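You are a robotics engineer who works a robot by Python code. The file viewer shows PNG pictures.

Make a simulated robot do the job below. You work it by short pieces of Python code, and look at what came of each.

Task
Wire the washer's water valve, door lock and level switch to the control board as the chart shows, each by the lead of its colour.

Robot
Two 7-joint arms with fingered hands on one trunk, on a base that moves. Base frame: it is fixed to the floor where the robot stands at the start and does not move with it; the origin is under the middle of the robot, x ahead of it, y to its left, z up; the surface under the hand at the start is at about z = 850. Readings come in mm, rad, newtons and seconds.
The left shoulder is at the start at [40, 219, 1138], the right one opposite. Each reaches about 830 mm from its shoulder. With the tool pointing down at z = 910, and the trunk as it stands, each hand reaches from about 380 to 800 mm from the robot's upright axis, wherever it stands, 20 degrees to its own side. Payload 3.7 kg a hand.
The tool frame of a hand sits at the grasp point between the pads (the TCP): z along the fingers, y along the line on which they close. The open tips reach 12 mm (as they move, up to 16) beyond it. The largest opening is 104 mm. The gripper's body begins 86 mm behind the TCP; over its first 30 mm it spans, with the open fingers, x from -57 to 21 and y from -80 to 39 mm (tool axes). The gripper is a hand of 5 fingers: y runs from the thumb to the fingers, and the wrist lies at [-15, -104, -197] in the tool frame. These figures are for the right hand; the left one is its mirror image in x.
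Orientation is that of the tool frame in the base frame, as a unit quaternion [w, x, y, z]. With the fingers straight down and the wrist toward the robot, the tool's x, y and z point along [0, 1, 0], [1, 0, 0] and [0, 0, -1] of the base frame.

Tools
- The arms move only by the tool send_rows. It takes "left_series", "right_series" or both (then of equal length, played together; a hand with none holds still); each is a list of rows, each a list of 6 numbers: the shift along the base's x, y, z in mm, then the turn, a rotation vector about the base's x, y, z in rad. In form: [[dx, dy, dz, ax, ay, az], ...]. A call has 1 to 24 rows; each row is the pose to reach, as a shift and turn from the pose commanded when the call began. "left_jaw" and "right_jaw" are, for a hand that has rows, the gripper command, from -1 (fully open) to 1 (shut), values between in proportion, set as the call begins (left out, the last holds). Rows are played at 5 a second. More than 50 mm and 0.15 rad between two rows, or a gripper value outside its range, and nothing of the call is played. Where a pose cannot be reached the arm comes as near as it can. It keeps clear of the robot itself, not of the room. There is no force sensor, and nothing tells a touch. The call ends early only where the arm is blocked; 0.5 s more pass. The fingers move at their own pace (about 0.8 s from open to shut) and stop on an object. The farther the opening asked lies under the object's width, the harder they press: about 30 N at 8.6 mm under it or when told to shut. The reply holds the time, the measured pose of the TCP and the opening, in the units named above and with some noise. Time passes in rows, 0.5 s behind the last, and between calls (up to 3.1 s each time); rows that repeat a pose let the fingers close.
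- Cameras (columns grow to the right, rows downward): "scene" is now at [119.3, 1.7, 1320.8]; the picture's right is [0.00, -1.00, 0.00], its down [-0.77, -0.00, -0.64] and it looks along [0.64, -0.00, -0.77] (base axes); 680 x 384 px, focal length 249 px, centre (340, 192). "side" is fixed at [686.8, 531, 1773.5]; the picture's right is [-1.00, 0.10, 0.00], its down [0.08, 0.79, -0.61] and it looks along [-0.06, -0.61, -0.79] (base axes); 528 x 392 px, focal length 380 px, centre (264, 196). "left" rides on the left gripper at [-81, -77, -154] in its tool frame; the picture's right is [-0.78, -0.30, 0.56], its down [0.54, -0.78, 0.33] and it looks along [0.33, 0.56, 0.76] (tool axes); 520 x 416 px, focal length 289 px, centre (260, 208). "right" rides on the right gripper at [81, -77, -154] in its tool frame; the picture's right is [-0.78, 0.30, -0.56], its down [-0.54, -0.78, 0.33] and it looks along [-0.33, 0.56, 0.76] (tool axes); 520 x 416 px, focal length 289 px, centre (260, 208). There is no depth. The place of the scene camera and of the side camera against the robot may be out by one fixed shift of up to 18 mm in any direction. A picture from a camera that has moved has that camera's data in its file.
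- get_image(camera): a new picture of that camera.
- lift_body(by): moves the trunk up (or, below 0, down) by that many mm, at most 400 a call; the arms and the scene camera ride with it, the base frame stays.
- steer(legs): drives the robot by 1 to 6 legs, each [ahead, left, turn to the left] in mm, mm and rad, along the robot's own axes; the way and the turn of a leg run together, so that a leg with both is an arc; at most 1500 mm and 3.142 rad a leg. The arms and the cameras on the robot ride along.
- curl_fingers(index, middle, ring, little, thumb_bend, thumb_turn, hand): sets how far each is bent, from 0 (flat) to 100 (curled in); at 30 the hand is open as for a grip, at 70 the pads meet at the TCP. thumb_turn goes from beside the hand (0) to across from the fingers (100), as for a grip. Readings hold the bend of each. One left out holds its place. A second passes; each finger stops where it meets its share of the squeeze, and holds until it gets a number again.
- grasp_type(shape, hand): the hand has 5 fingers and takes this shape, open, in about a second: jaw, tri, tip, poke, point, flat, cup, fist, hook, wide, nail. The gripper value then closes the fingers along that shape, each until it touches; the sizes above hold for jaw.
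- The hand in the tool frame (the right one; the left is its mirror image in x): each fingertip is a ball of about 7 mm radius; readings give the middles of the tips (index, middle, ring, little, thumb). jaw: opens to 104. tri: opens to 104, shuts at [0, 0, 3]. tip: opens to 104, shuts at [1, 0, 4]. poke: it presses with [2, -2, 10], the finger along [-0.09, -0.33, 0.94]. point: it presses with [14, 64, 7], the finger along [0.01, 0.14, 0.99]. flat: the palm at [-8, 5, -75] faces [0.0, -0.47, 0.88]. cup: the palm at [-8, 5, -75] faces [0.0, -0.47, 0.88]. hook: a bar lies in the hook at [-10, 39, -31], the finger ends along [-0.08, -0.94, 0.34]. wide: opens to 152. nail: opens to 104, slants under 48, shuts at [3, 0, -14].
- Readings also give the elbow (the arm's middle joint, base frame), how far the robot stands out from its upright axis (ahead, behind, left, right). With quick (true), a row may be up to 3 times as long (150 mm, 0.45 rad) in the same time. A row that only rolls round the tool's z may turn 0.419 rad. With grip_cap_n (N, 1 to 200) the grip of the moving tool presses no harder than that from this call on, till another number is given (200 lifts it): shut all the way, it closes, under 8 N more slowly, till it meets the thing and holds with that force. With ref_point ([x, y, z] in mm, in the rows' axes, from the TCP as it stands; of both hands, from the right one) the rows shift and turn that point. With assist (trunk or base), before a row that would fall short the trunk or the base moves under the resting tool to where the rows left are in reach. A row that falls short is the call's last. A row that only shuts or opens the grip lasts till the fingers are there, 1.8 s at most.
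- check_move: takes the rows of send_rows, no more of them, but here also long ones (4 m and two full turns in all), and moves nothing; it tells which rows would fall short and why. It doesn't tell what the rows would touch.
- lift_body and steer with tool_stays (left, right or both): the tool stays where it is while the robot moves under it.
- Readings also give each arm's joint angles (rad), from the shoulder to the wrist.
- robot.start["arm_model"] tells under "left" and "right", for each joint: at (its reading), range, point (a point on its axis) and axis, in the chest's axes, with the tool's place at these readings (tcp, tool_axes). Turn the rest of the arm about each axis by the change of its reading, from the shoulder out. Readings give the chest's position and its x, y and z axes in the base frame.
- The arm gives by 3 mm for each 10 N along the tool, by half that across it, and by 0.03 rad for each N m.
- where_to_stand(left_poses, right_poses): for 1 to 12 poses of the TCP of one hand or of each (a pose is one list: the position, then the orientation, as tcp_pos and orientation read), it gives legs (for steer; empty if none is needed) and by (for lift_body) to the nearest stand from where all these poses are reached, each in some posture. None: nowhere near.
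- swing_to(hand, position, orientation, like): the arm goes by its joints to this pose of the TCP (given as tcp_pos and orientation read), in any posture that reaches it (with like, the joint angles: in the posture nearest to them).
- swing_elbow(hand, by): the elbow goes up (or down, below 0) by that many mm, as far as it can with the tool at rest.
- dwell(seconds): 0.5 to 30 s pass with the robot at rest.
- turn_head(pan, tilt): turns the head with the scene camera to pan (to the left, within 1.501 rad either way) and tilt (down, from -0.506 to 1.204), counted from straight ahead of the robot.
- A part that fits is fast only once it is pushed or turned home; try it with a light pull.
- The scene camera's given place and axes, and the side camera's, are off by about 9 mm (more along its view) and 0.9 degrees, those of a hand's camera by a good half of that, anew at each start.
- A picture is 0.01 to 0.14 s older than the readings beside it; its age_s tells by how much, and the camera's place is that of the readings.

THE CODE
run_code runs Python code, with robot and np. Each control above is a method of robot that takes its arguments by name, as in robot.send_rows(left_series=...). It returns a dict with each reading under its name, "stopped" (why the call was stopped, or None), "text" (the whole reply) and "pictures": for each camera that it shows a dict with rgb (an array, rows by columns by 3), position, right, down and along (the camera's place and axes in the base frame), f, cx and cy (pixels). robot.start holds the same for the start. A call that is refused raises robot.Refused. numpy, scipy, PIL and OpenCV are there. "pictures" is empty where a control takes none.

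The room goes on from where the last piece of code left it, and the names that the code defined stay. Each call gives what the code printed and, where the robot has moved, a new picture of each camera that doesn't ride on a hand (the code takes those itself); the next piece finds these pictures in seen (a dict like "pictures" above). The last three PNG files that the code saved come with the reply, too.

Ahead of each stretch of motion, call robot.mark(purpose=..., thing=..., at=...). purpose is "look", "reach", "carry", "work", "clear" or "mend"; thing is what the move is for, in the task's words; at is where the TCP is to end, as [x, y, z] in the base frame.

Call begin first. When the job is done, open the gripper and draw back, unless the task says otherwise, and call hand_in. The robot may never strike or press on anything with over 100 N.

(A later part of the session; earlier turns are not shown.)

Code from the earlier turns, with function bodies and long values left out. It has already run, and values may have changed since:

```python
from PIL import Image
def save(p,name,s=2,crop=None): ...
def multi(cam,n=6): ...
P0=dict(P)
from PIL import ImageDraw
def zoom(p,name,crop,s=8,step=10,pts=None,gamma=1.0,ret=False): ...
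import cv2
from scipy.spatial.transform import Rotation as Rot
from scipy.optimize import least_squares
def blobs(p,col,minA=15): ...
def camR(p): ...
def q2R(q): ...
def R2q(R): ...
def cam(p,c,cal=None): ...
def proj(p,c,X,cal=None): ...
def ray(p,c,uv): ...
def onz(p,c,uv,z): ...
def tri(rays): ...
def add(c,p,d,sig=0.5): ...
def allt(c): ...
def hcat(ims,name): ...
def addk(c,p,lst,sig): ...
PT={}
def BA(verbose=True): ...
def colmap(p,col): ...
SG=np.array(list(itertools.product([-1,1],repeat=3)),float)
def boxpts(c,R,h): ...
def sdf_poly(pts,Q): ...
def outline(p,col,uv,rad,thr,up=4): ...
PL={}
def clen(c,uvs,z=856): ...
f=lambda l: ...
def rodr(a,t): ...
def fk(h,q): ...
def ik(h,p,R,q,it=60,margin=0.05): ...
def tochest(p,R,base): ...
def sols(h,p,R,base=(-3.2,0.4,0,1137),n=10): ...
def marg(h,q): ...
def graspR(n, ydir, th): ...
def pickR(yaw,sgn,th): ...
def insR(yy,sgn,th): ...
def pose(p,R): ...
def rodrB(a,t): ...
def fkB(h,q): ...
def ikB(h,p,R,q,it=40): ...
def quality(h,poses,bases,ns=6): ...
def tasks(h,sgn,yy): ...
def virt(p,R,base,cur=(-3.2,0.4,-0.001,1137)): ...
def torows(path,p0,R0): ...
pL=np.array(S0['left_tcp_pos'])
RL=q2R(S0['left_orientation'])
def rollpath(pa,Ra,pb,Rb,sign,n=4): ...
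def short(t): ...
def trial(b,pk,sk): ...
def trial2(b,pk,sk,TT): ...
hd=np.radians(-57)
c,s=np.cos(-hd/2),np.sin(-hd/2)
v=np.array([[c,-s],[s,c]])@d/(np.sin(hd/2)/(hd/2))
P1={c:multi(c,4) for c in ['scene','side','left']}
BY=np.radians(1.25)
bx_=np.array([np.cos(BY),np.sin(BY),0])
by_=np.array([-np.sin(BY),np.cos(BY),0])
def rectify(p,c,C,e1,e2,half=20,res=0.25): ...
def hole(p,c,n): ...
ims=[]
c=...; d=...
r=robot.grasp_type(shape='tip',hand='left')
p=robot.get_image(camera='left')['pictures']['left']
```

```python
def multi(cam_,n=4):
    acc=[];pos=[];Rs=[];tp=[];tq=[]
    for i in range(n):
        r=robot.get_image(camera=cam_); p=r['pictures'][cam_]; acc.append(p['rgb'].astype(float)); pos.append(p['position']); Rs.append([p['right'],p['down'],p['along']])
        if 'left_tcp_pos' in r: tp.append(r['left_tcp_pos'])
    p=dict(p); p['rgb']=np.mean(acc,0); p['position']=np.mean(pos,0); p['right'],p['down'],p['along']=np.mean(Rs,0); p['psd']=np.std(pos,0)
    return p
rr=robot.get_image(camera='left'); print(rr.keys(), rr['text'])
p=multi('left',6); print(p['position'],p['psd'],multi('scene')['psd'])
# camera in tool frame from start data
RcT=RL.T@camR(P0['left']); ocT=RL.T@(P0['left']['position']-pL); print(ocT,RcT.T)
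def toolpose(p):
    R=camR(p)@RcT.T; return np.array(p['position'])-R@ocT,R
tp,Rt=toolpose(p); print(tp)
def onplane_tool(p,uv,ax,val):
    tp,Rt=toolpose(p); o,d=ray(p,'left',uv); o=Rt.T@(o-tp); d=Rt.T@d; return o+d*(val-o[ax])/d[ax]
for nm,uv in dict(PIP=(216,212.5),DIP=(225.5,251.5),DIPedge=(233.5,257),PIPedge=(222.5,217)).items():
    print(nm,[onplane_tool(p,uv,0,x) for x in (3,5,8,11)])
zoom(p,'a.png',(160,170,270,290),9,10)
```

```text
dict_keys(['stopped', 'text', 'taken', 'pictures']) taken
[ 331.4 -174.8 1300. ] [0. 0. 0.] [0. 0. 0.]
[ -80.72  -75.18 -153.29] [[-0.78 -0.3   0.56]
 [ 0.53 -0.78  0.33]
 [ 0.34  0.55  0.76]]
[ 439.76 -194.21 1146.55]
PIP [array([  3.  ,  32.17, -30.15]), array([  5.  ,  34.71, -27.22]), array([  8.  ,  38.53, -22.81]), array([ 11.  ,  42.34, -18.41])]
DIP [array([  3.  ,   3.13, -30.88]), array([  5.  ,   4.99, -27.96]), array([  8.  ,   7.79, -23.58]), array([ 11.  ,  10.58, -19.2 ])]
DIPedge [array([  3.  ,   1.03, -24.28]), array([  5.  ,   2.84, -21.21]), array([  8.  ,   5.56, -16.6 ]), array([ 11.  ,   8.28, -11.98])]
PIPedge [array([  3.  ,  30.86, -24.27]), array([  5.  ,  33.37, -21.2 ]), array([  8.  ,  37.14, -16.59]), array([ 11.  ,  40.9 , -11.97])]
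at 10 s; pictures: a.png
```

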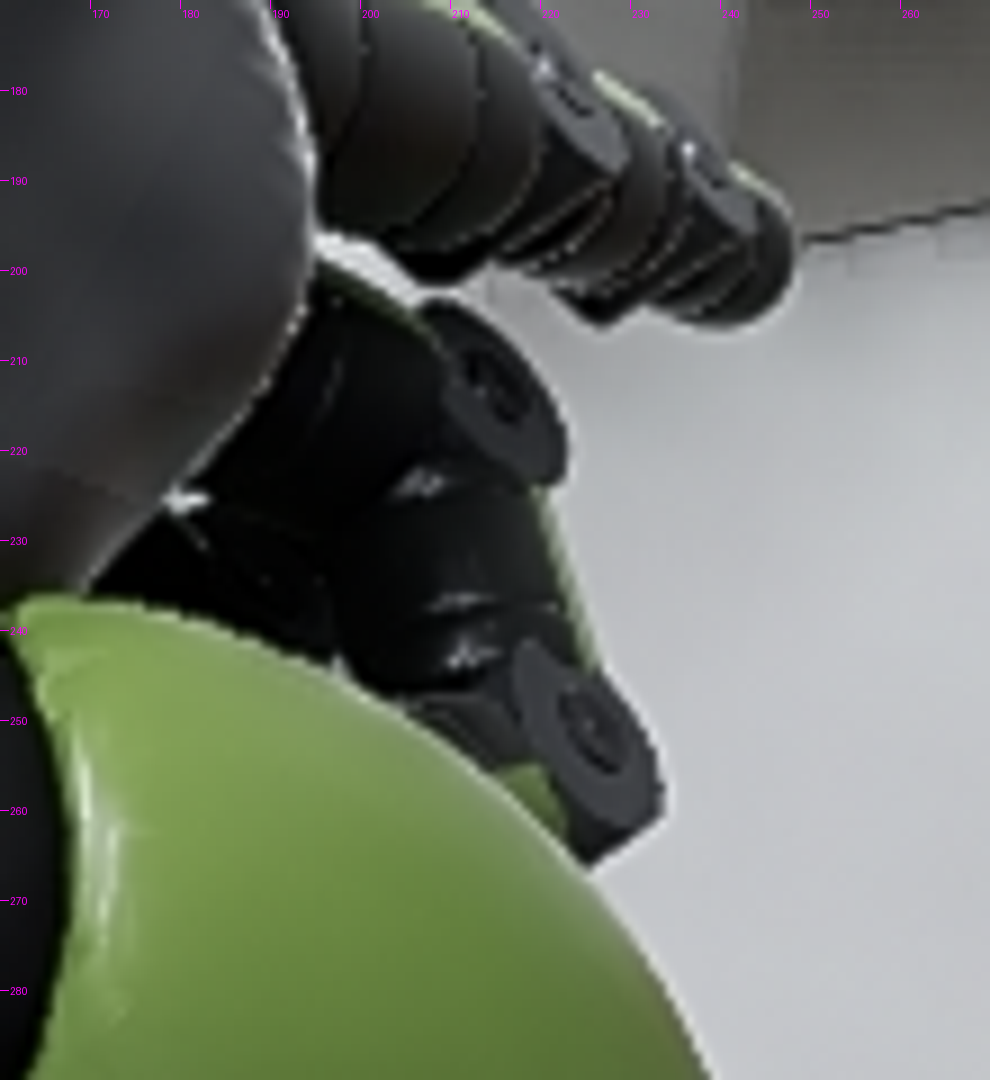

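```python
from scipy.interpolate import PchipInterpolator, CubicSpline
from scipy.spatial.transform import RotationSpline, Slerp
ocT=np.array([-81,-77,-154.])
def now():
    return toolpose(robot.get_image(camera='left')['pictures']['left'])
def plan(way,vmax=42,wmax=0.135,start=None,ease=True):
    p0,R0=start if start is not None else now()
    W=[(p0,R0)]+[(np.array(p,float),R) for p,R in way]
    d=[max(np.linalg.norm(b[0]-a[0])/vmax,Rot.from_matrix(b[1]@a[1].T).magnitude()/wmax,1e-3) for a,b in zip(W,W[1:])]
    t=np.r_[0,np.cumsum(d)]
    ps=PchipInterpolator(t,np.array([w[0] for w in W])); rs=Slerp(t,Rot.from_matrix(np.array([w[1] for w in W])))
    tt=np.linspace(0,t[-1],600); PP=ps(tt); RR=rs(tt)
    ds=np.maximum(np.linalg.norm(np.diff(PP,axis=0),axis=1)/vmax,(RR[1:]*RR[:-1].inv()).magnitude()/wmax); s=np.r_[0,np.cumsum(ds)]
    if ease and s[-1]>2.5:
        n=int(np.ceil(s[-1]+1.2)); st=np.ones(n); st[0]=.55; st[-1]=.45; st[-2]=.85
    else:
        n=max(int(np.ceil(s[-1])),1); st=np.ones(n)
    sk=np.cumsum(st)/st.sum()*s[-1]; tk=np.clip(np.interp(sk,s,tt),0,t[-1])
    return (p0,R0),[(ps(x),rs(x).as_matrix()) for x in tk]
def rows_rel(path,p0,R0):
    out=[];prev=np.zeros(3)
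    for p,R in path:
        rv=Rot.from_matrix(R@R0.T).as_rotvec()
        out.append([float(v) for v in np.r_[p-p0,rv]])
    return out
def chk(way,**k):
    st,path=plan(way,**k); idx=np.unique(np.round(np.linspace(0,len(path)-1,min(24,len(path)))).astype(int))
    return len(path),short(robot.check_move(left_series=rows_rel([path[i] for i in idx],*st))['text'])
LAST={}
def go(way,jaw=None,cap=None,**k):
    st,path=plan(way,**k); nch=int(np.ceil(len(path)/24)); i=0
    for ch in np.array_split(np.arange(len(path)),nch):
        seg=[path[j] for j in ch]; kw={}
        if jaw is not None and i==0: kw['left_jaw']=float(jaw)
        if cap is not None: kw['grip_cap_n']=cap
        r=robot.send_rows(left_series=rows_rel(seg,*st),**kw); st=seg[-1]; i+=1
        if r['stopped']: print('STOPPED',r['stopped']); break
    LAST.update(r); report(r,path[-1]); return r
def report(r,tgt=None):
    p,R=now(); s='tcp %s'%p
    if tgt is not None: s+=' err %s rot %s'%(p-tgt[0],np.degrees(Rot.from_matrix(R@tgt[1].T).as_rotvec()))
    print(s,'| read',r['left_tcp_pos'],'w',r['left_gripper_width'],'q',r['left_joint angles'],'elbow',r['left_elbow'],'tips',r['left_fingertips'][0],r['left_fingertips'][4],'chest',r['chest position'],'t',r['clock'])
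TH=np.radians(38)
PINCH=np.array([0,0,3.5])
def pickpose(C,yaw,back=2,upm=1.5,th=None):
    R=pickR(yaw,1,TH if th is None else th); n=np.array([np.cos(yaw),np.sin(yaw),0])
    return np.array(C)-back*n+[0,0,upm]-R@PINCH,R
pg,Rg=pickpose(PT['B2'],PL['B2'][3]); print(pg)
p0,R0=now()
mid=Slerp([0,1],Rot.from_matrix([R0,Rg]))(0.8).as_matrix()
way=[(np.array([700,105,1030.]),mid),(pg+[0,0,60],Rg)]
print(chk(way+[(pg,Rg)]))
robot.mark(purpose='reach',thing='blue lead plug',at=[float(v) for v in pg])
r=go(way,jaw=0.42)
P2=multi('left'); save(P2,'a.png',2.5)
```

```text
[750.86 165.58 863.88]
(16, 'every row is in reach | ')
tcp [751.47 165.56 925.06] err [ 0.61 -0.02  1.18] rot [ 0.28  0.12 -0.12] | read [749.8, 167.3, 924.2] w 29.1 q [0.086, 1.023, 1.262, 0.923, 0.953, -1.459, -0.073] elbow [387.0, 205.3, 989.1] tips [-0.4, 22.1, 4.4] [-0.2, -22.9, 2.9] chest [-59.5, -20.2, 1137.6] t 16.3
at 16 s; pictures: scene, side, a.png
```

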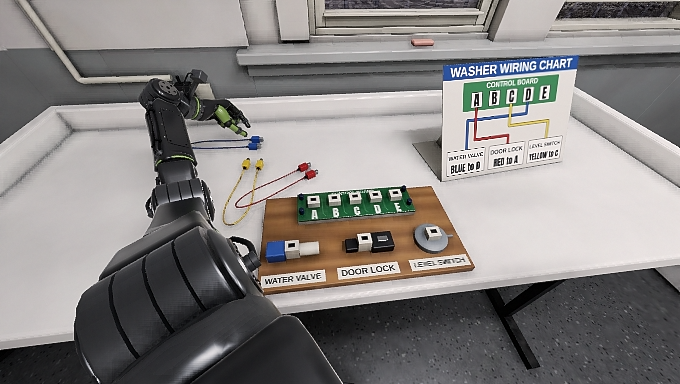

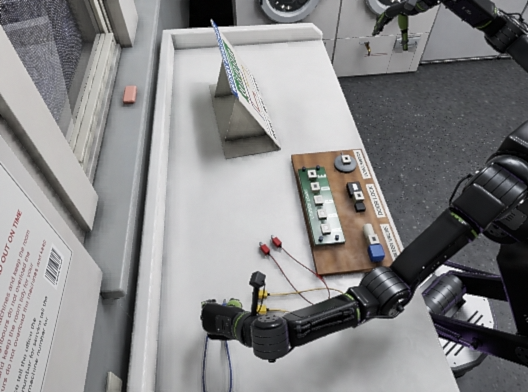

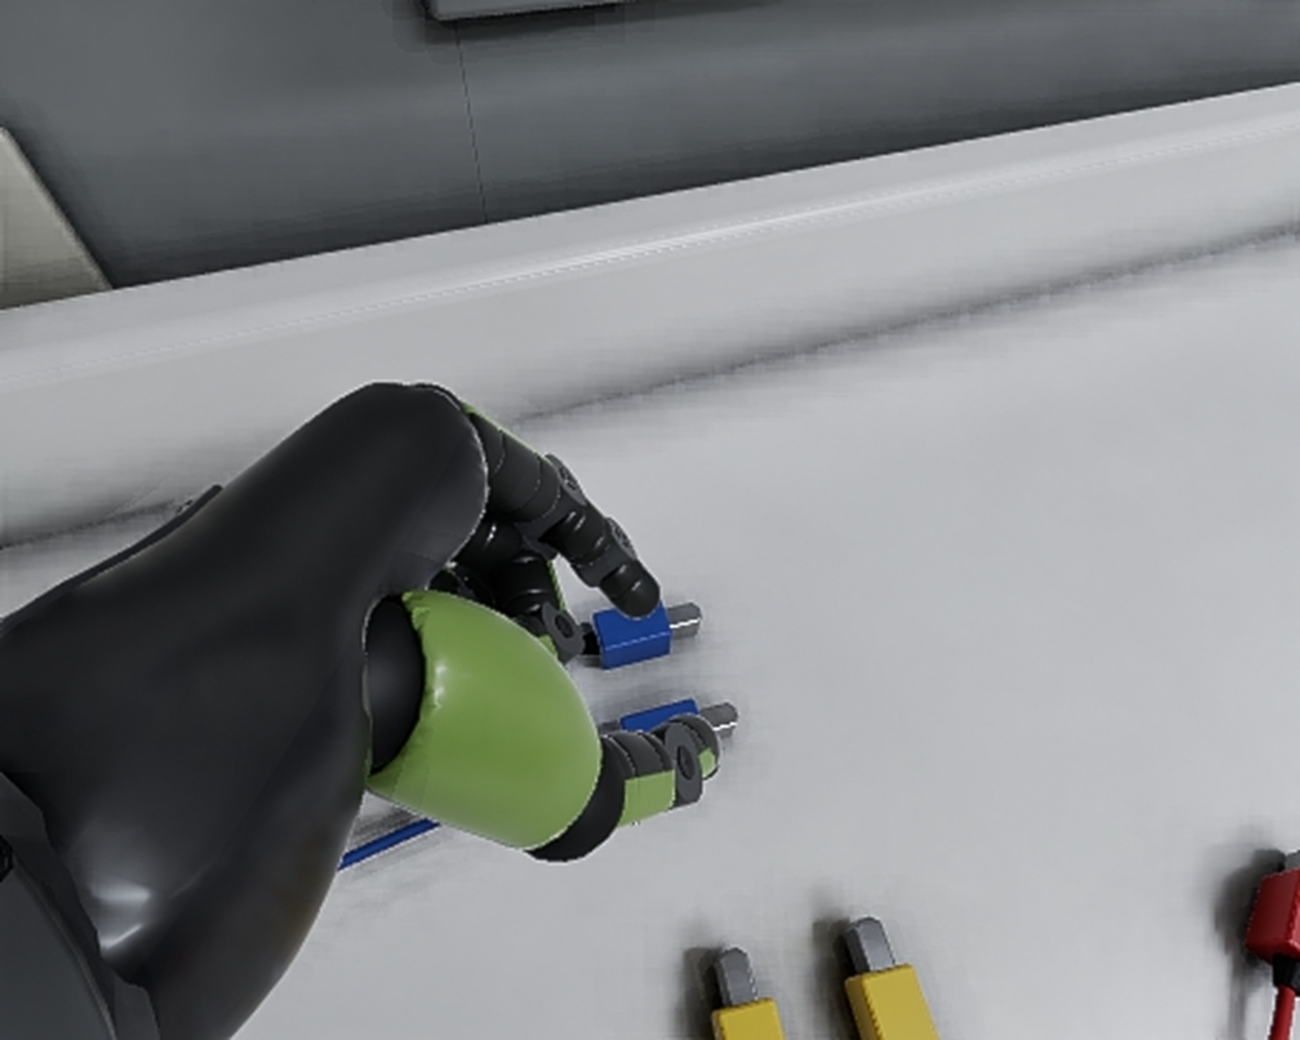

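```python
EDG=[(i,j) for i in range(8) for j in range(i+1,8) if np.abs(SG[i]-SG[j]).sum()==2]
HB=np.array([12,7,9.]); NL=13.
def plugedges(C,R):
    b=boxpts(C,R,HB); n=boxpts(C+R[:,0]*(HB[0]+NL/2),R,np.array([NL/2,4,6]))
    return [(b[i],b[j]) for i,j in EDG]+[(n[i],n[j]) for i,j in EDG]
def over(p,c,crop,s,edges=(),pts=(),gamma=1.0,step=10):
    im=zoom(p,'',crop,s,step,[proj(p,c,x) for x in pts] if len(pts) else None,gamma,ret=True); d=ImageDraw.Draw(im)
    for a,b in edges:
        u=(proj(p,c,a)-crop[:2])*s; v=(proj(p,c,b)-crop[:2])*s; d.line([tuple(u),tuple(v)],fill=(0,255,0))
    return im
Rz=lambda a: Rot.from_euler('z',a).as_matrix()
E=sum([plugedges(PT[n],Rz(PL[n][3])) for n in PL],[])
tp,Rt=toolpose(P2); tips=[tp+Rt@np.array(LAST['left_fingertips'][i]) for i in (0,4)]
over(P2,'left',(210,210,320,330),9,E,tips).save('a.png')
over(P2,'left',(270,350,400,416),10,E).save('b.png')
zoom(P2,'c.png',(210,210,320,330),9)
```

```text
at 16 s; pictures: a.png, b.png, c.png
```

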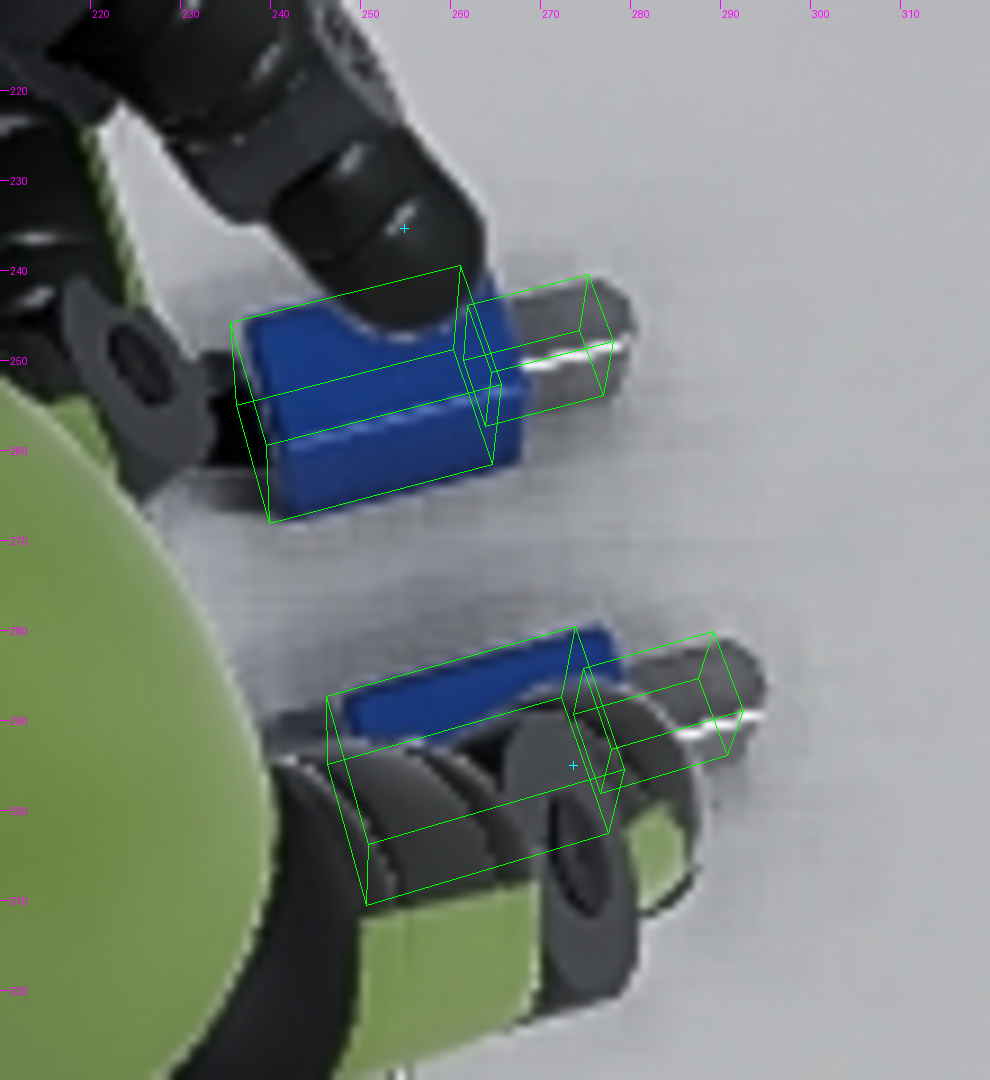

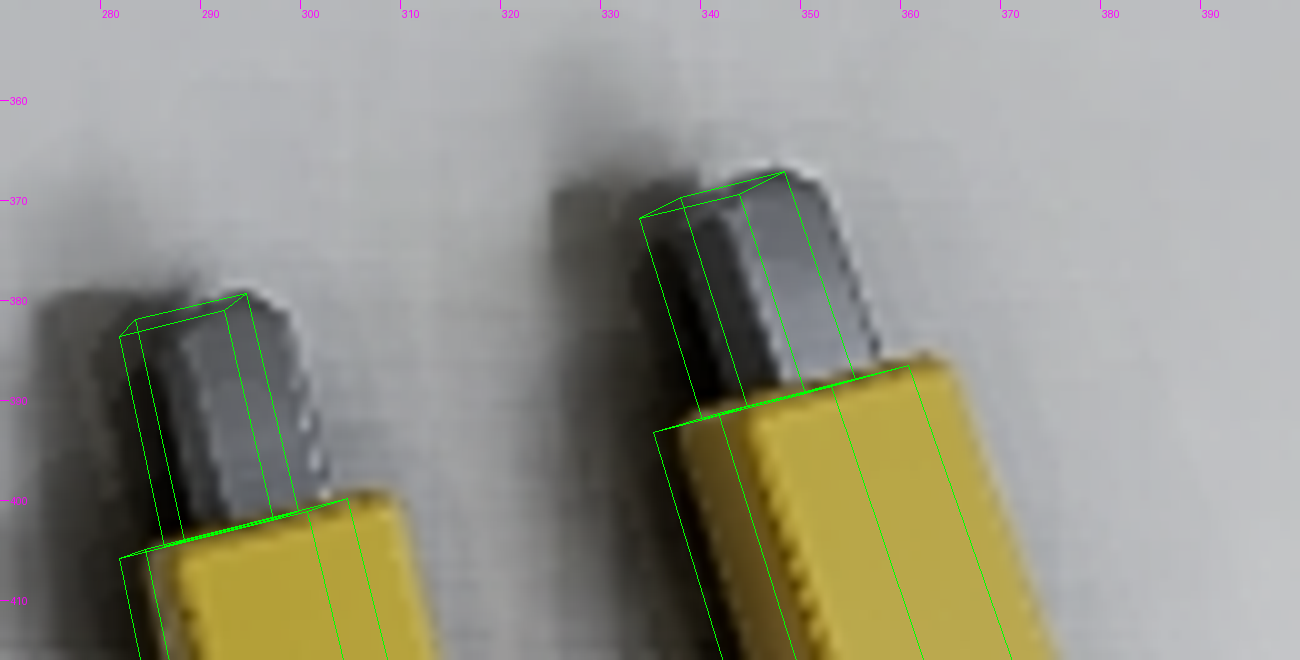

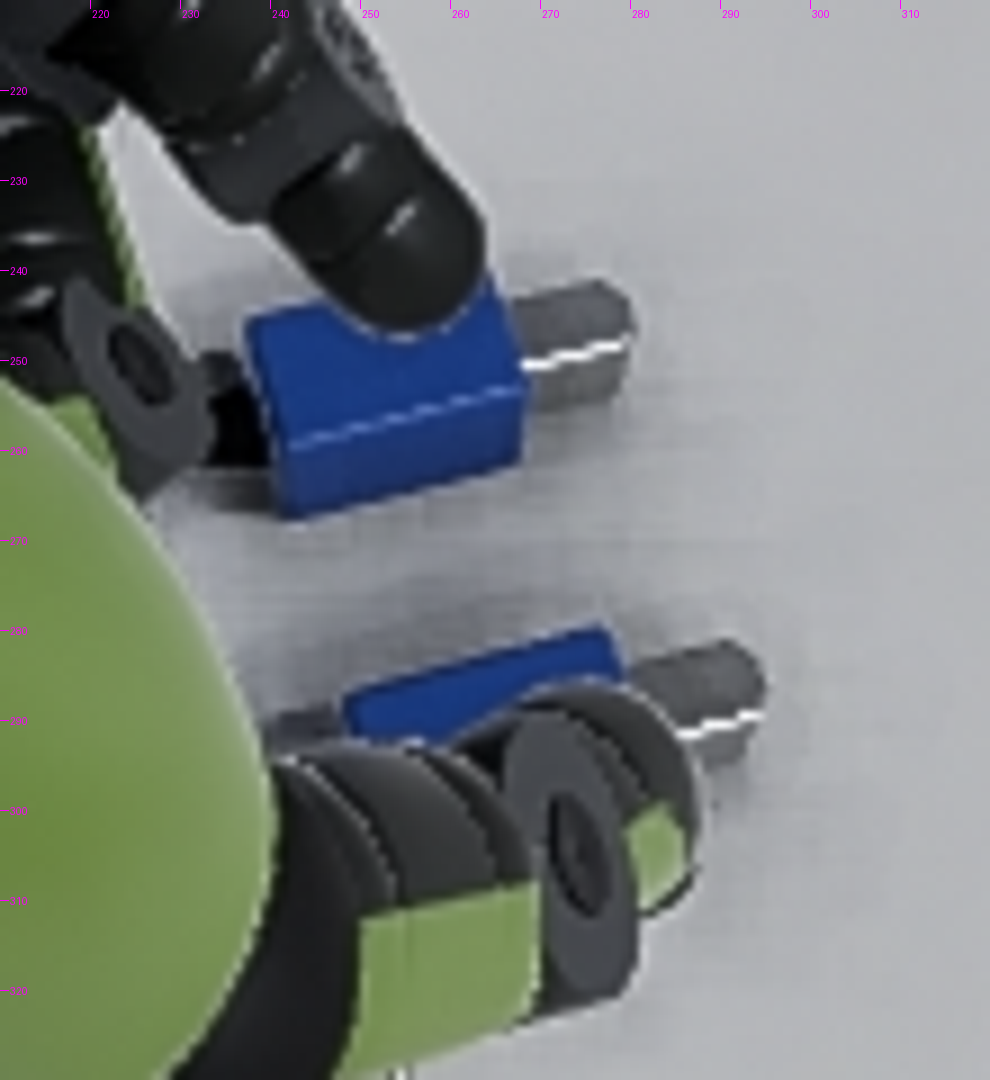

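```python
for n,sh in dict(B1=(2.4,-.5),B2=(2.6,-.4),Y1=(3.8,-.8),Y2=(3.3,-1)).items(): add('left',P2,{n:proj(P2,'left',PT[n])+sh},0.4)
BA()
for nm,uv in dict(iDIP=(248.7,215),iPIP=(228,193),tIP=(274,305)).items():
    print(nm,[onplane_tool(P2,uv,0,x) for x in (-7,-8.5,-10)])
```

```text
scene [ -4.53 -10.87  -4.82] [0.13 1.2  0.02]
side [ 6.63 -4.89 -4.41] [ 0.52 -0.45  0.04]
left [-0.77 -0.2  -3.91] [ 0.29 -0.07 -0.25]
right [-0.36 -0.19  5.4 ] [-0.23  0.1  -0.3 ]
A [462.16 -27.52 903.3 ] [0.81 0.55 1.04]
B [463.15 -77.57 903.3 ] [0.78 0.53 1.03]
B1 [789.57 156.82 860.95] [1.03 0.62 1.16]
B2 [749.87 160.05 860.99] [0.95 0.59 1.15]
C [ 464.15 -127.61  903.3 ] [0.78 0.56 1.03]
D [ 465.15 -177.68  903.29] [0.79 0.61 1.04]
DL [ 343.98 -129.79  902.86] [0.69 0.56 1.28]
E [ 466.15 -227.76  903.29] [0.83 0.69 1.04]
LS [ 346.83 -280.25  902.78] [0.68 0.78 1.31]
R1 [632.57  -0.71 860.88] [0.96 0.68 1.12]
R2 [598.49 -20.61 860.77] [0.94 0.69 1.14]
WV [340.91  19.75 902.84] [0.88 0.72 1.31]
Y1 [660.39 167.76 861.04] [0.8  0.54 1.14]
Y2 [654.19 128.2  861.  ] [0.77 0.55 1.1 ]
bFL [502.99  92.89 870.57] [1.01 0.71 1.5 ]
bFR [ 512.51 -346.14  870.55] [1.18 1.24 1.52]
bNL [265.54  86.8  870.57] [0.97 1.02 1.52]
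bNR [ 274.91 -349.16  870.61] [1.25 1.63 1.53]
cost 21.0971477345458 227
iDIP [array([-7.  , 30.52, -9.07]), array([ -8.5 ,  28.32, -12.04]), array([-10.  ,  26.13, -15.02])]
iPIP [array([ -7.  ,  41.57, -27.29]), array([ -8.5 ,  39.16, -29.9 ]), array([-10.  ,  36.74, -32.51])]
tIP [array([ -7.  , -34.17, -15.46]), array([ -8.5 , -35.06, -18.31]), array([-10.  , -35.95, -21.15])]
at 16 s; pictures: none, as the robot has not moved
```

```python
pg,Rg=pickpose(PT['B2'],np.radians(-93),2,1.5); print(pg)
r=go([(pg+[0,0,20],Rg),(pg,Rg)],jaw=0.56,vmax=16)
P3=multi('left')
E=sum([plugedges(PT[n],Rz(PL[n][3])) for n in PL],[])
tp,Rt=toolpose(P3); tips=[tp+Rt@np.array(LAST['left_fingertips'][i]) for i in (0,4)]
hcat([over(P3,'left',(210,190,320,310),7,E,tips),over(P3,'left',(210,190,320,310),7)],'a.png')
zoom(multi('scene'),'b.png',(200,110,290,170),14)
```

```text
[750.08 164.2  865.25]
tcp [749.08 164.48 866.77] err [-1.    0.28  1.53] rot [ 0.1   0.11 -0.11] | read [750.6, 165.8, 866.6] w 22.8 q [0.086, 0.955, 1.262, 0.848, 0.955, -1.368, -0.182] elbow [380.0, 200.5, 972.5] tips [0.5, 17.6, 3.9] [0.3, -19.1, 3.5] chest [-59.4, -20.3, 1137.6] t 17.8
at 18 s; pictures: scene, side, a.png, b.png
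```

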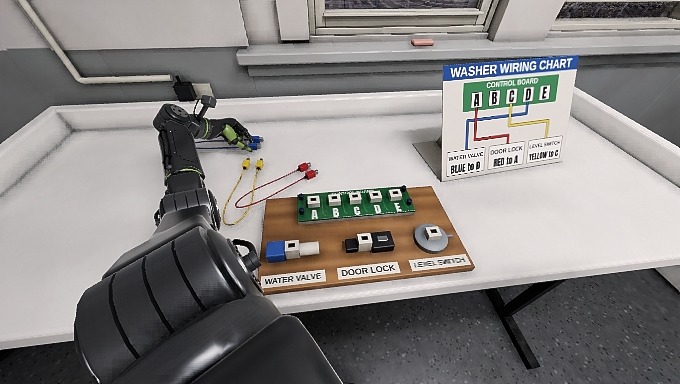

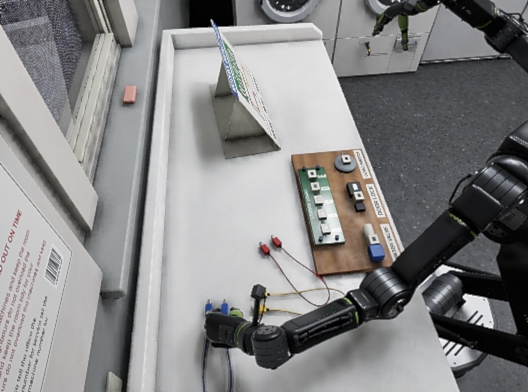

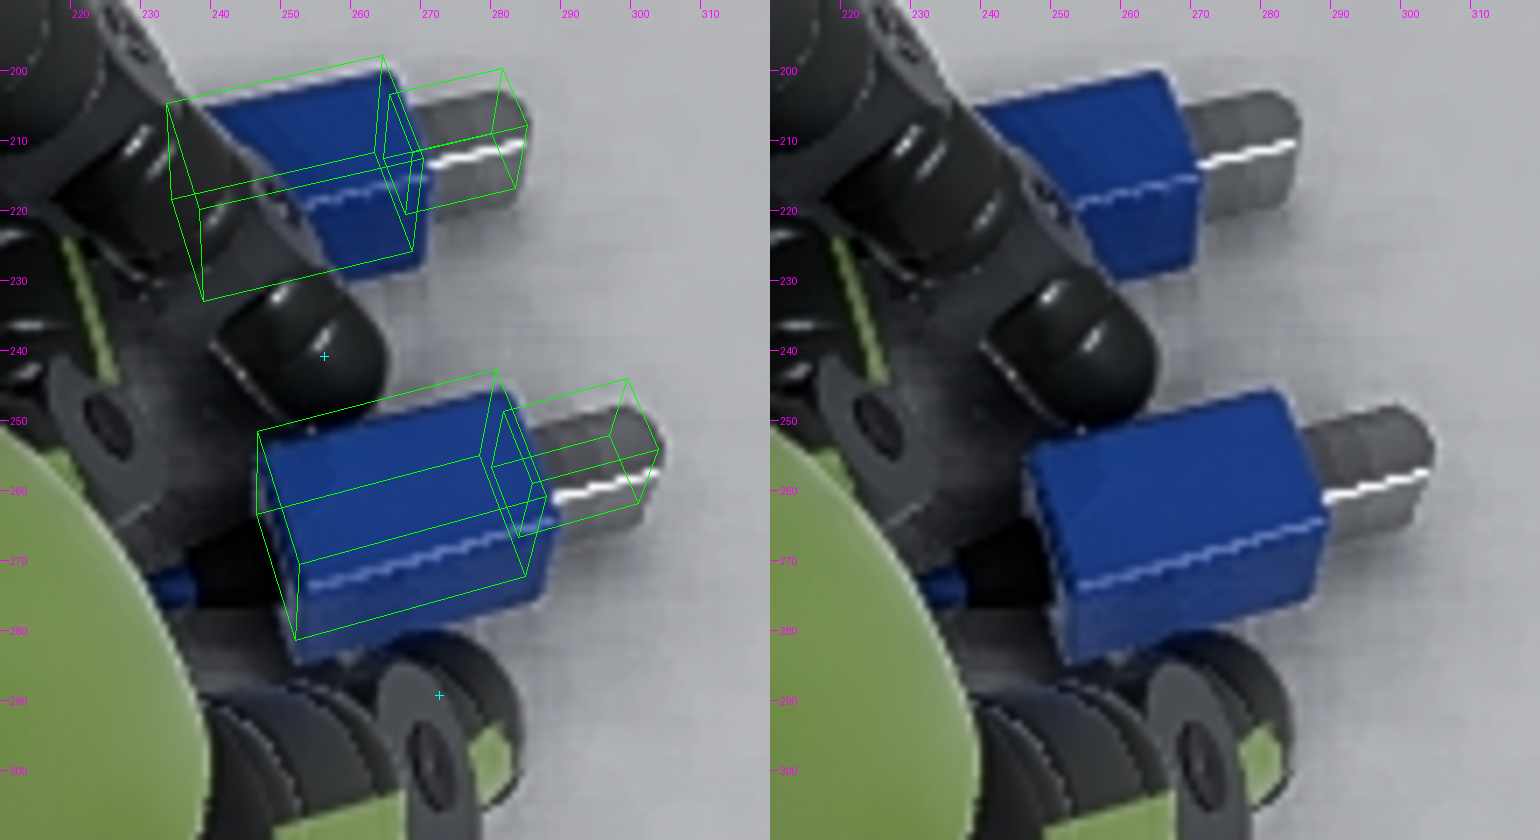

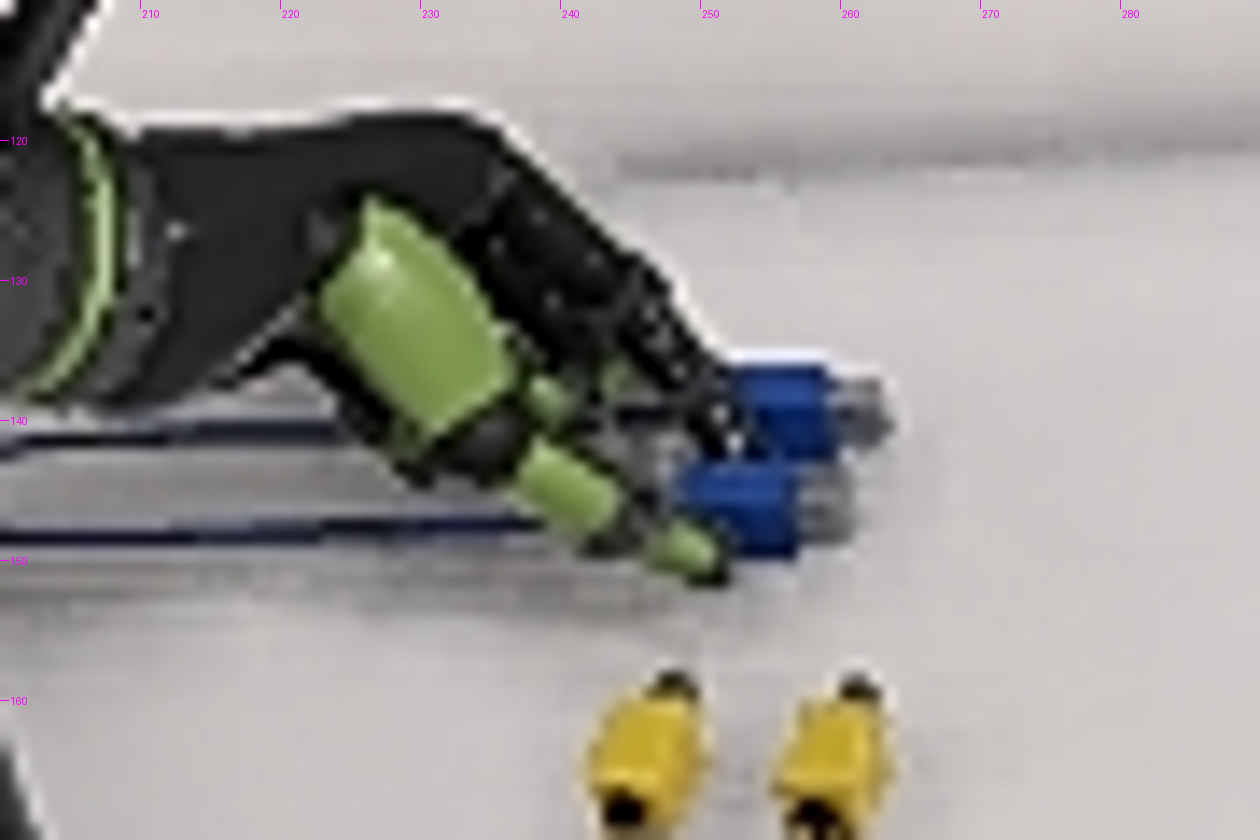

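```python
def fitcorners(p,c,obs,C0,R0,sp=(5,5,1),sr=(.005,.005,.2),size=False):
    S=np.array([o[0] for o in obs],float); U=np.array([o[1] for o in obs],float)
    def res(x):
        R=Rot.from_rotvec(x[3:6]).as_matrix()@R0; h=HB+(x[6:9] if size else 0)
        return np.r_[((proj(p,c,C0+x[:3]+(S*h)@R.T)-U)/.4).ravel(),x[:3]/sp,x[3:6]/sr,x[6:9]/2]
    o=least_squares(res,np.zeros(9)); x=o.x
    return C0+x[:3],Rot.from_rotvec(x[3:6]).as_matrix()@R0,HB+x[6:9],o.fun[:2*len(obs)]*.4
obs=[((-1,1,1),(246.9,254.6)),((1,1,1),(282.1,245.7)),((1,-1,1),(289.4,264.3)),((-1,-1,1),(253.6,273.9)),((1,-1,-1),(287.4,275.4)),((-1,-1,-1),(252.6,284.7))]
C,R,h,e=fitcorners(P3,'left',obs,PT['B2'],Rz(np.radians(-93)),size=True)
tp,Rt=toolpose(P3)
print(C,np.degrees(np.arctan2(R[1,0],R[0,0])),2*h,e)
for i in (0,4): print('tip in plug frame',R.T@(tp+Rt@np.array(LAST['left_fingertips'][i])-C))
def fkw(r,h='left'):
    p,R,ps,_=fk(h,np.array(r[h+'_joint angles'])); A=np.array(r['chest axes']).T; return np.array(r['chest position'])+A@p,A@R,np.array(r['chest position'])+ps@A.T
print(fkw(LAST)[0],fkw(LAST)[2][3],LAST['chest axes'])
```

```text
[747.66 160.16 860.95] -93.10410160307808 [24.61 14.3  17.45] [ 0.28 -0.04  0.23 -0.15  0.35  0.   -0.33  0.32 -0.7  -0.19  0.16  0.  ]
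tip in plug frame [-2.38 18.77  2.44]
tip in plug frame [ -2.47 -17.93   2.88]
[746.64 165.64 869.38] [380.35 198.09 971.13] [[0.5483, -0.8363, -0.0013], [0.8363, 0.5483, -0.0024], [0.0027, 0.0003, 1.0]]
at 18 s; pictures: none, as the robot has not moved
```

```python
def rel(rows,jaw=None,cap=None,show=True):
    kw={}
    if jaw is not None: kw['left_jaw']=float(jaw)
    if cap is not None: kw['grip_cap_n']=cap
    rows=[[float(v) for v in (list(x)+[0,0,0])[:6]] for x in rows]
    r=robot.send_rows(left_series=rows,**kw)
    if r['stopped']: print('STOPPED',r['stopped'])
    LAST.update(r)
    if show: report(r)
    return r
robot.mark(purpose='reach',thing='blue lead plug',at=[750,164,864])
r=rel([[0,0,-1.5]]*4,jaw=1)
print(r['left_bend'])
P4=multi('left')
tp,Rt=toolpose(P4); tips=[tp+Rt@np.array(LAST['left_fingertips'][i]) for i in (0,4)]
zoom(P4,'a.png',(210,210,320,320),9,10,[proj(P4,'left',t) for t in tips])
# min-norm simulation of the first reach, to learn how the arm picks its elbow
def simpath(q,path,r,W=None):
    A=np.array(r['chest axes']).T; c=np.array(r['chest position']); out=[]
    for p,R in path:
        q,ok=ik('left',A.T@(p-c),A.T@R,q,margin=0.03); out.append((q.copy(),ok,c+fk('left',q)[2]@A.T))
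    return out
st,path=plan(way,vmax=10,wmax=.03,start=(p0,R0))
o=simpath(np.array([-0.119,2.04,0.567,1.997,1.785,-1.211,0.682]),path,LAST); print(o[-1][0],o[-1][2][3])
```

```text
tcp [748.62 165.94 864.47] | read [748.4, 166.2, 864.2] w 10.7 q [0.082, 0.951, 1.264, 0.852, 0.953, -1.367, -0.183] elbow [379.8, 199.4, 967.1] tips [-0.9, 12.5, 3.7] [-0.5, -10.0, 2.0] chest [-59.5, -20.3, 1137.6] t 19.1
[65.0, 97.0, 98.0, 100.0, 67.0, 100.0]
[ 0.12  1.02  1.26  0.9   0.93 -1.45 -0.09] [390.54 201.35 989.68]
at 19 s; pictures: scene, side, a.png
```

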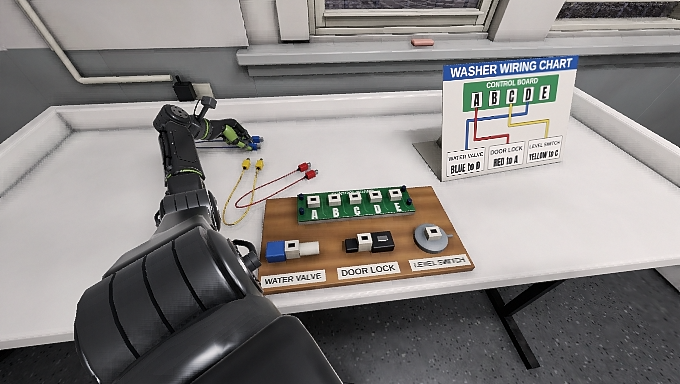

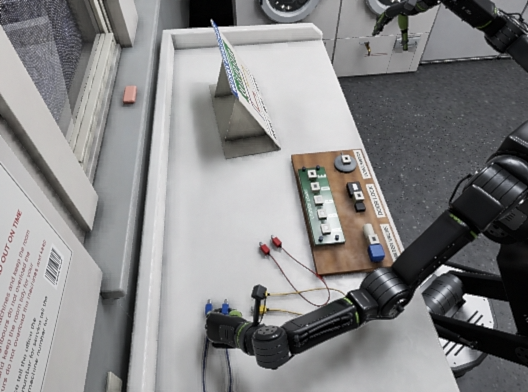

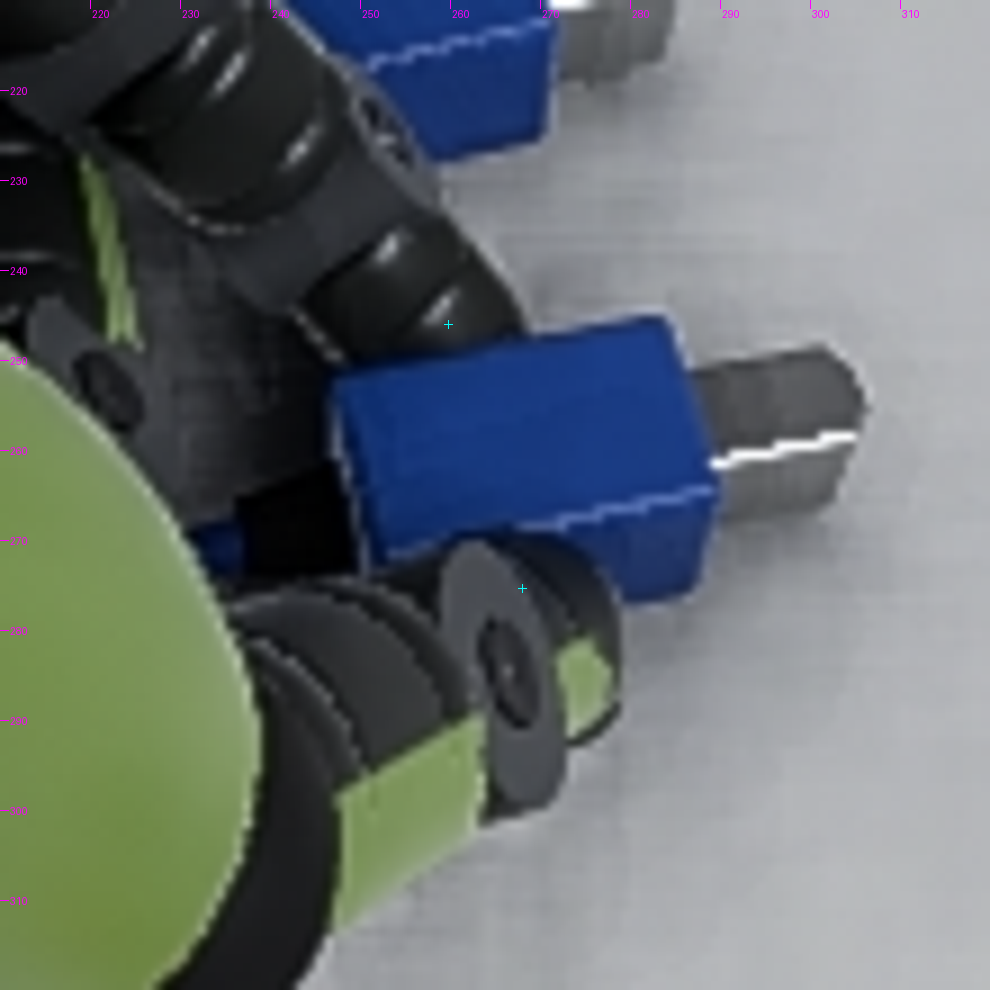

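```python
def showsim(way,q=None,start=None,every=6,r=None):
    r=LAST if r is None else r
    st,path=plan(way,vmax=14,wmax=.045,start=start,ease=False)
    o=simpath(np.array(r['left_joint angles']) if q is None else q,path,r)
    for i in list(range(0,len(o),every))+[len(o)-1]:
        q_,ok,ps=o[i]; p,R=path[i]
        print('tcp',p.round(0),'q',q_,'m %.2f'%marg('left',q_),'' if ok else 'FAIL','elb',ps[3].round(0),'wr',ps[5].round(0),'cam',(p+R@ocT).round(0))
    return o
Rins=insR(np.pi+BY,1,TH)
pc,Rc=now()
hov=PT['WV']+[0,0,27+25]-Rins@PINCH
def carryway(pc,Rc,hov,Rins,zl=45,zm=60,sign=-1,bow=(0,0,0)):
    a=pc+[0,0,zl]; b=hov+[0,0,25]
    rp=rollpath(a,Rc,b,Rins,sign,4)
    w=[(a,Rc)]+[(p+(np.array([0,0,zm])+bow)*np.sin(np.pi*(i+1)/4)**.7,R) for i,(p,R) in enumerate(rp)]+[(hov,Rins)]
    return w
way=carryway(pc,Rc,hov,Rins)
o=showsim(way+[(hov-[0,0,40],Rins)]); print(chk(way+[(hov-[0,0,40],Rins)]))
```

```text
tcp [749. 166. 878.] q [ 0.09  0.97  1.26  0.85  0.95 -1.38 -0.17] m 0.63  elb [383. 199. 975.] wr [ 652.  304. 1025.] cam [ 674.  200. 1050.]
tcp [740. 163. 932.] q [ 0.08  1.    1.31  0.94  1.02 -1.48 -0.25] m 0.53  elb [385. 204. 983.] wr [ 644.  313. 1067.] cam [ 650.  208. 1093.]
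tcp [702. 149. 955.] q [ 0.05  0.9   1.41  1.14  1.14 -1.6  -0.41] m 0.41  elb [369. 201. 958.] wr [ 612.  318. 1072.] cam [ 594.  214. 1098.]
tcp [656. 133. 971.] q [ 0.04  0.81  1.48  1.32  1.27 -1.72 -0.55] m 0.28  elb [352. 193. 934.] wr [ 580.  318. 1072.] cam [ 537.  220. 1092.]
tcp [620. 121. 985.] q [ 0.04  0.77  1.52  1.4   1.41 -1.83 -0.7 ] m 0.17  elb [346. 187. 924.] wr [ 562.  319. 1072.] cam [ 499.  230. 1083.]
tcp [585. 108. 998.] q [ 0.06  0.74  1.53  1.47  1.55 -1.95 -0.84] m 0.06  elb [342. 181. 917.] wr [ 550.  315. 1075.] cam [ 470.  241. 1072.]
tcp [ 549.   96. 1005.] q [-0.02  0.71  1.51  1.53  1.75 -1.98 -0.97] m 0.03  elb [328. 192. 911.] wr [ 540.  307. 1078.] cam [ 450.  249. 1059.]
tcp [ 514.   83. 1008.] q [-0.13  0.69  1.47  1.6   1.96 -1.98 -1.13] m 0.03  elb [310. 210. 908.] wr [ 531.  294. 1081.] cam [ 437.  254. 1045.]
tcp [ 479.   71. 1010.] q [-0.24  0.68  1.43  1.69  2.12 -1.98 -1.31] m 0.03  elb [293. 229. 909.] wr [ 521.  276. 1088.] cam [ 429.  253. 1034.]
tcp [ 443.   58. 1011.] q [-0.35  0.67  1.39  1.8   2.25 -1.98 -1.5 ] m 0.03  elb [279. 248. 915.] wr [ 509.  254. 1098.] cam [ 426.  247. 1028.]
tcp [ 400.   43. 1008.] q [-0.43  0.65  1.36  1.95  2.33 -1.98 -1.68] m 0.03  elb [264. 263. 918.] wr [ 483.  225. 1109.] cam [ 415.  232. 1024.]
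tcp [357.  28. 998.] q [-0.51  0.63  1.33  2.11  2.35 -1.98 -1.87] m 0.03  elb [249. 275. 921.] wr [ 453.  193. 1115.] cam [ 405.  211. 1020.]
tcp [341.  23. 973.] q [-0.61  0.63  1.27  2.18  2.29 -1.98 -2.15] m 0.03  elb [238. 291. 933.] wr [ 442.  171. 1106.] cam [ 414.  195. 1004.]
tcp [341.  23. 917.] q [-0.64  0.53  1.15  2.14  2.13 -1.98 -2.34] m 0.03  elb [207. 290. 920.] wr [ 442.  171. 1050.] cam [414. 195. 948.]
(27, 'every row is in reach | ')
at 19 s; pictures: scene, side
```

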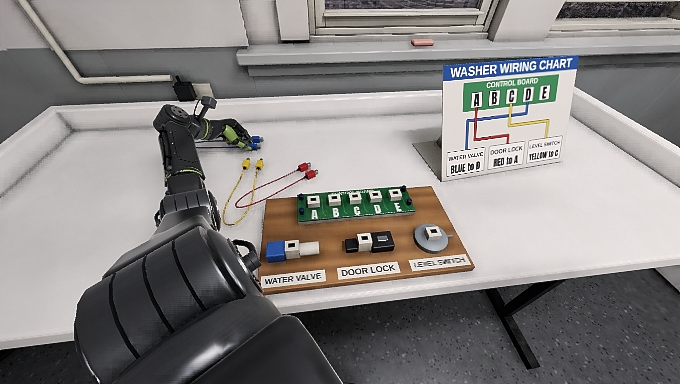

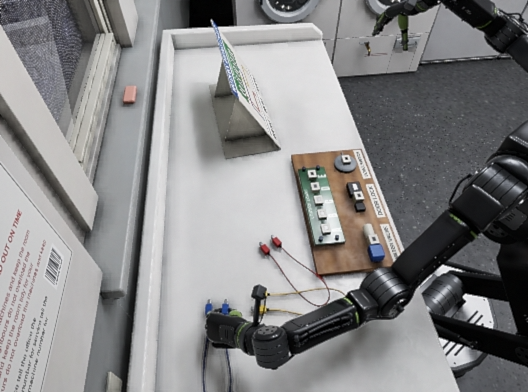

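```python
def selfmotion(q,step=0.05,n=80):
    p,R,_,_=fk('left',q); out=[q]; prev=None
    _,_,ps,as_=fk('left',q)
    for i in range(n):
        pp,RR,ps,as_=fk('left',q); J=np.vstack([np.cross(as_,pp-ps).T/300,as_.T]); v=np.linalg.svd(J)[2][-1]
        if prev is None:
            if fk('left',q+v*.01)[2][3][2]<ps[3][2]: v=-v
            v=v*np.sign(step)
        elif v@prev<0: v=-v
        prev=v; q2,ok=ik('left',p,R,q+v*abs(step),margin=0.03)
        if not ok or np.linalg.norm(q2-q)<abs(step)*.3: break
        q=q2; out.append(q)
    return out
def summ(way,q,start,r=None):
    r=LAST if r is None else r
    st,path=plan(way,vmax=20,wmax=.07,start=start,ease=False); o=simpath(q,path,r)
    m=[marg('left',x[0]) for x in o]; dq=np.abs(np.diff([x[0] for x in o],axis=0)).max()
    return 'ok' if all(x[1] for x in o) else 'FAIL','minm %.2f endm %.2f dq %.2f'%(min(m),m[-1],dq),'minelb %.0f'%min(x[2][3][2] for x in o),'q',o[-1][0],'elb',o[-1][2][3].round(0)
ql=simpath(np.array(LAST['left_joint angles']),[(pc+[0,0,z],Rc) for z in (15,30,45)],LAST)[-1][0]
fam=selfmotion(ql,0.1,60); A=np.array(LAST['chest axes']).T; cch=np.array(LAST['chest position'])
for q in fam[::4]:
    print((cch+A@fk('left',q)[2][3]).round(0),q,*summ(way[1:]+[(hov-[0,0,40],Rins)],q,way[0]))
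```

```text
[386. 203. 984.] [ 0.09  1.    1.26  0.9   0.95 -1.43 -0.11] ok minm 0.03 endm 0.03 dq 0.08 minelb 908 q [-0.64  0.53  1.15  2.14  2.13 -1.98 -2.34] elb [207. 290. 920.]
[374. 234. 996.] [-0.15  1.05  1.17  0.9   1.22 -1.3  -0.04] ok minm 0.03 endm 0.03 dq 0.08 minelb 908 q [-0.64  0.53  1.15  2.14  2.13 -1.98 -2.34] elb [207. 290. 920.]
[ 364.  261. 1017.] [-0.4   1.1   1.11  0.9   1.49 -1.17 -0.01] ok minm 0.03 endm 0.03 dq 0.08 minelb 911 q [-0.64  0.53  1.15  2.14  2.13 -1.98 -2.34] elb [207. 290. 920.]
[ 360.  280. 1044.] [-0.65  1.16  1.07  0.9   1.75 -1.03 -0.01] ok minm 0.03 endm 0.03 dq 0.08 minelb 918 q [-0.64  0.53  1.15  2.14  2.13 -1.98 -2.34] elb [207. 290. 920.]
[ 359.  291. 1073.] [-0.92  1.21  1.07  0.9   2.02 -0.92 -0.06] ok minm 0.03 endm 0.03 dq 0.08 minelb 920 q [-0.64  0.53  1.15  2.14  2.13 -1.98 -2.34] elb [207. 290. 920.]
at 19 s; pictures: none, as the robot has not moved
```

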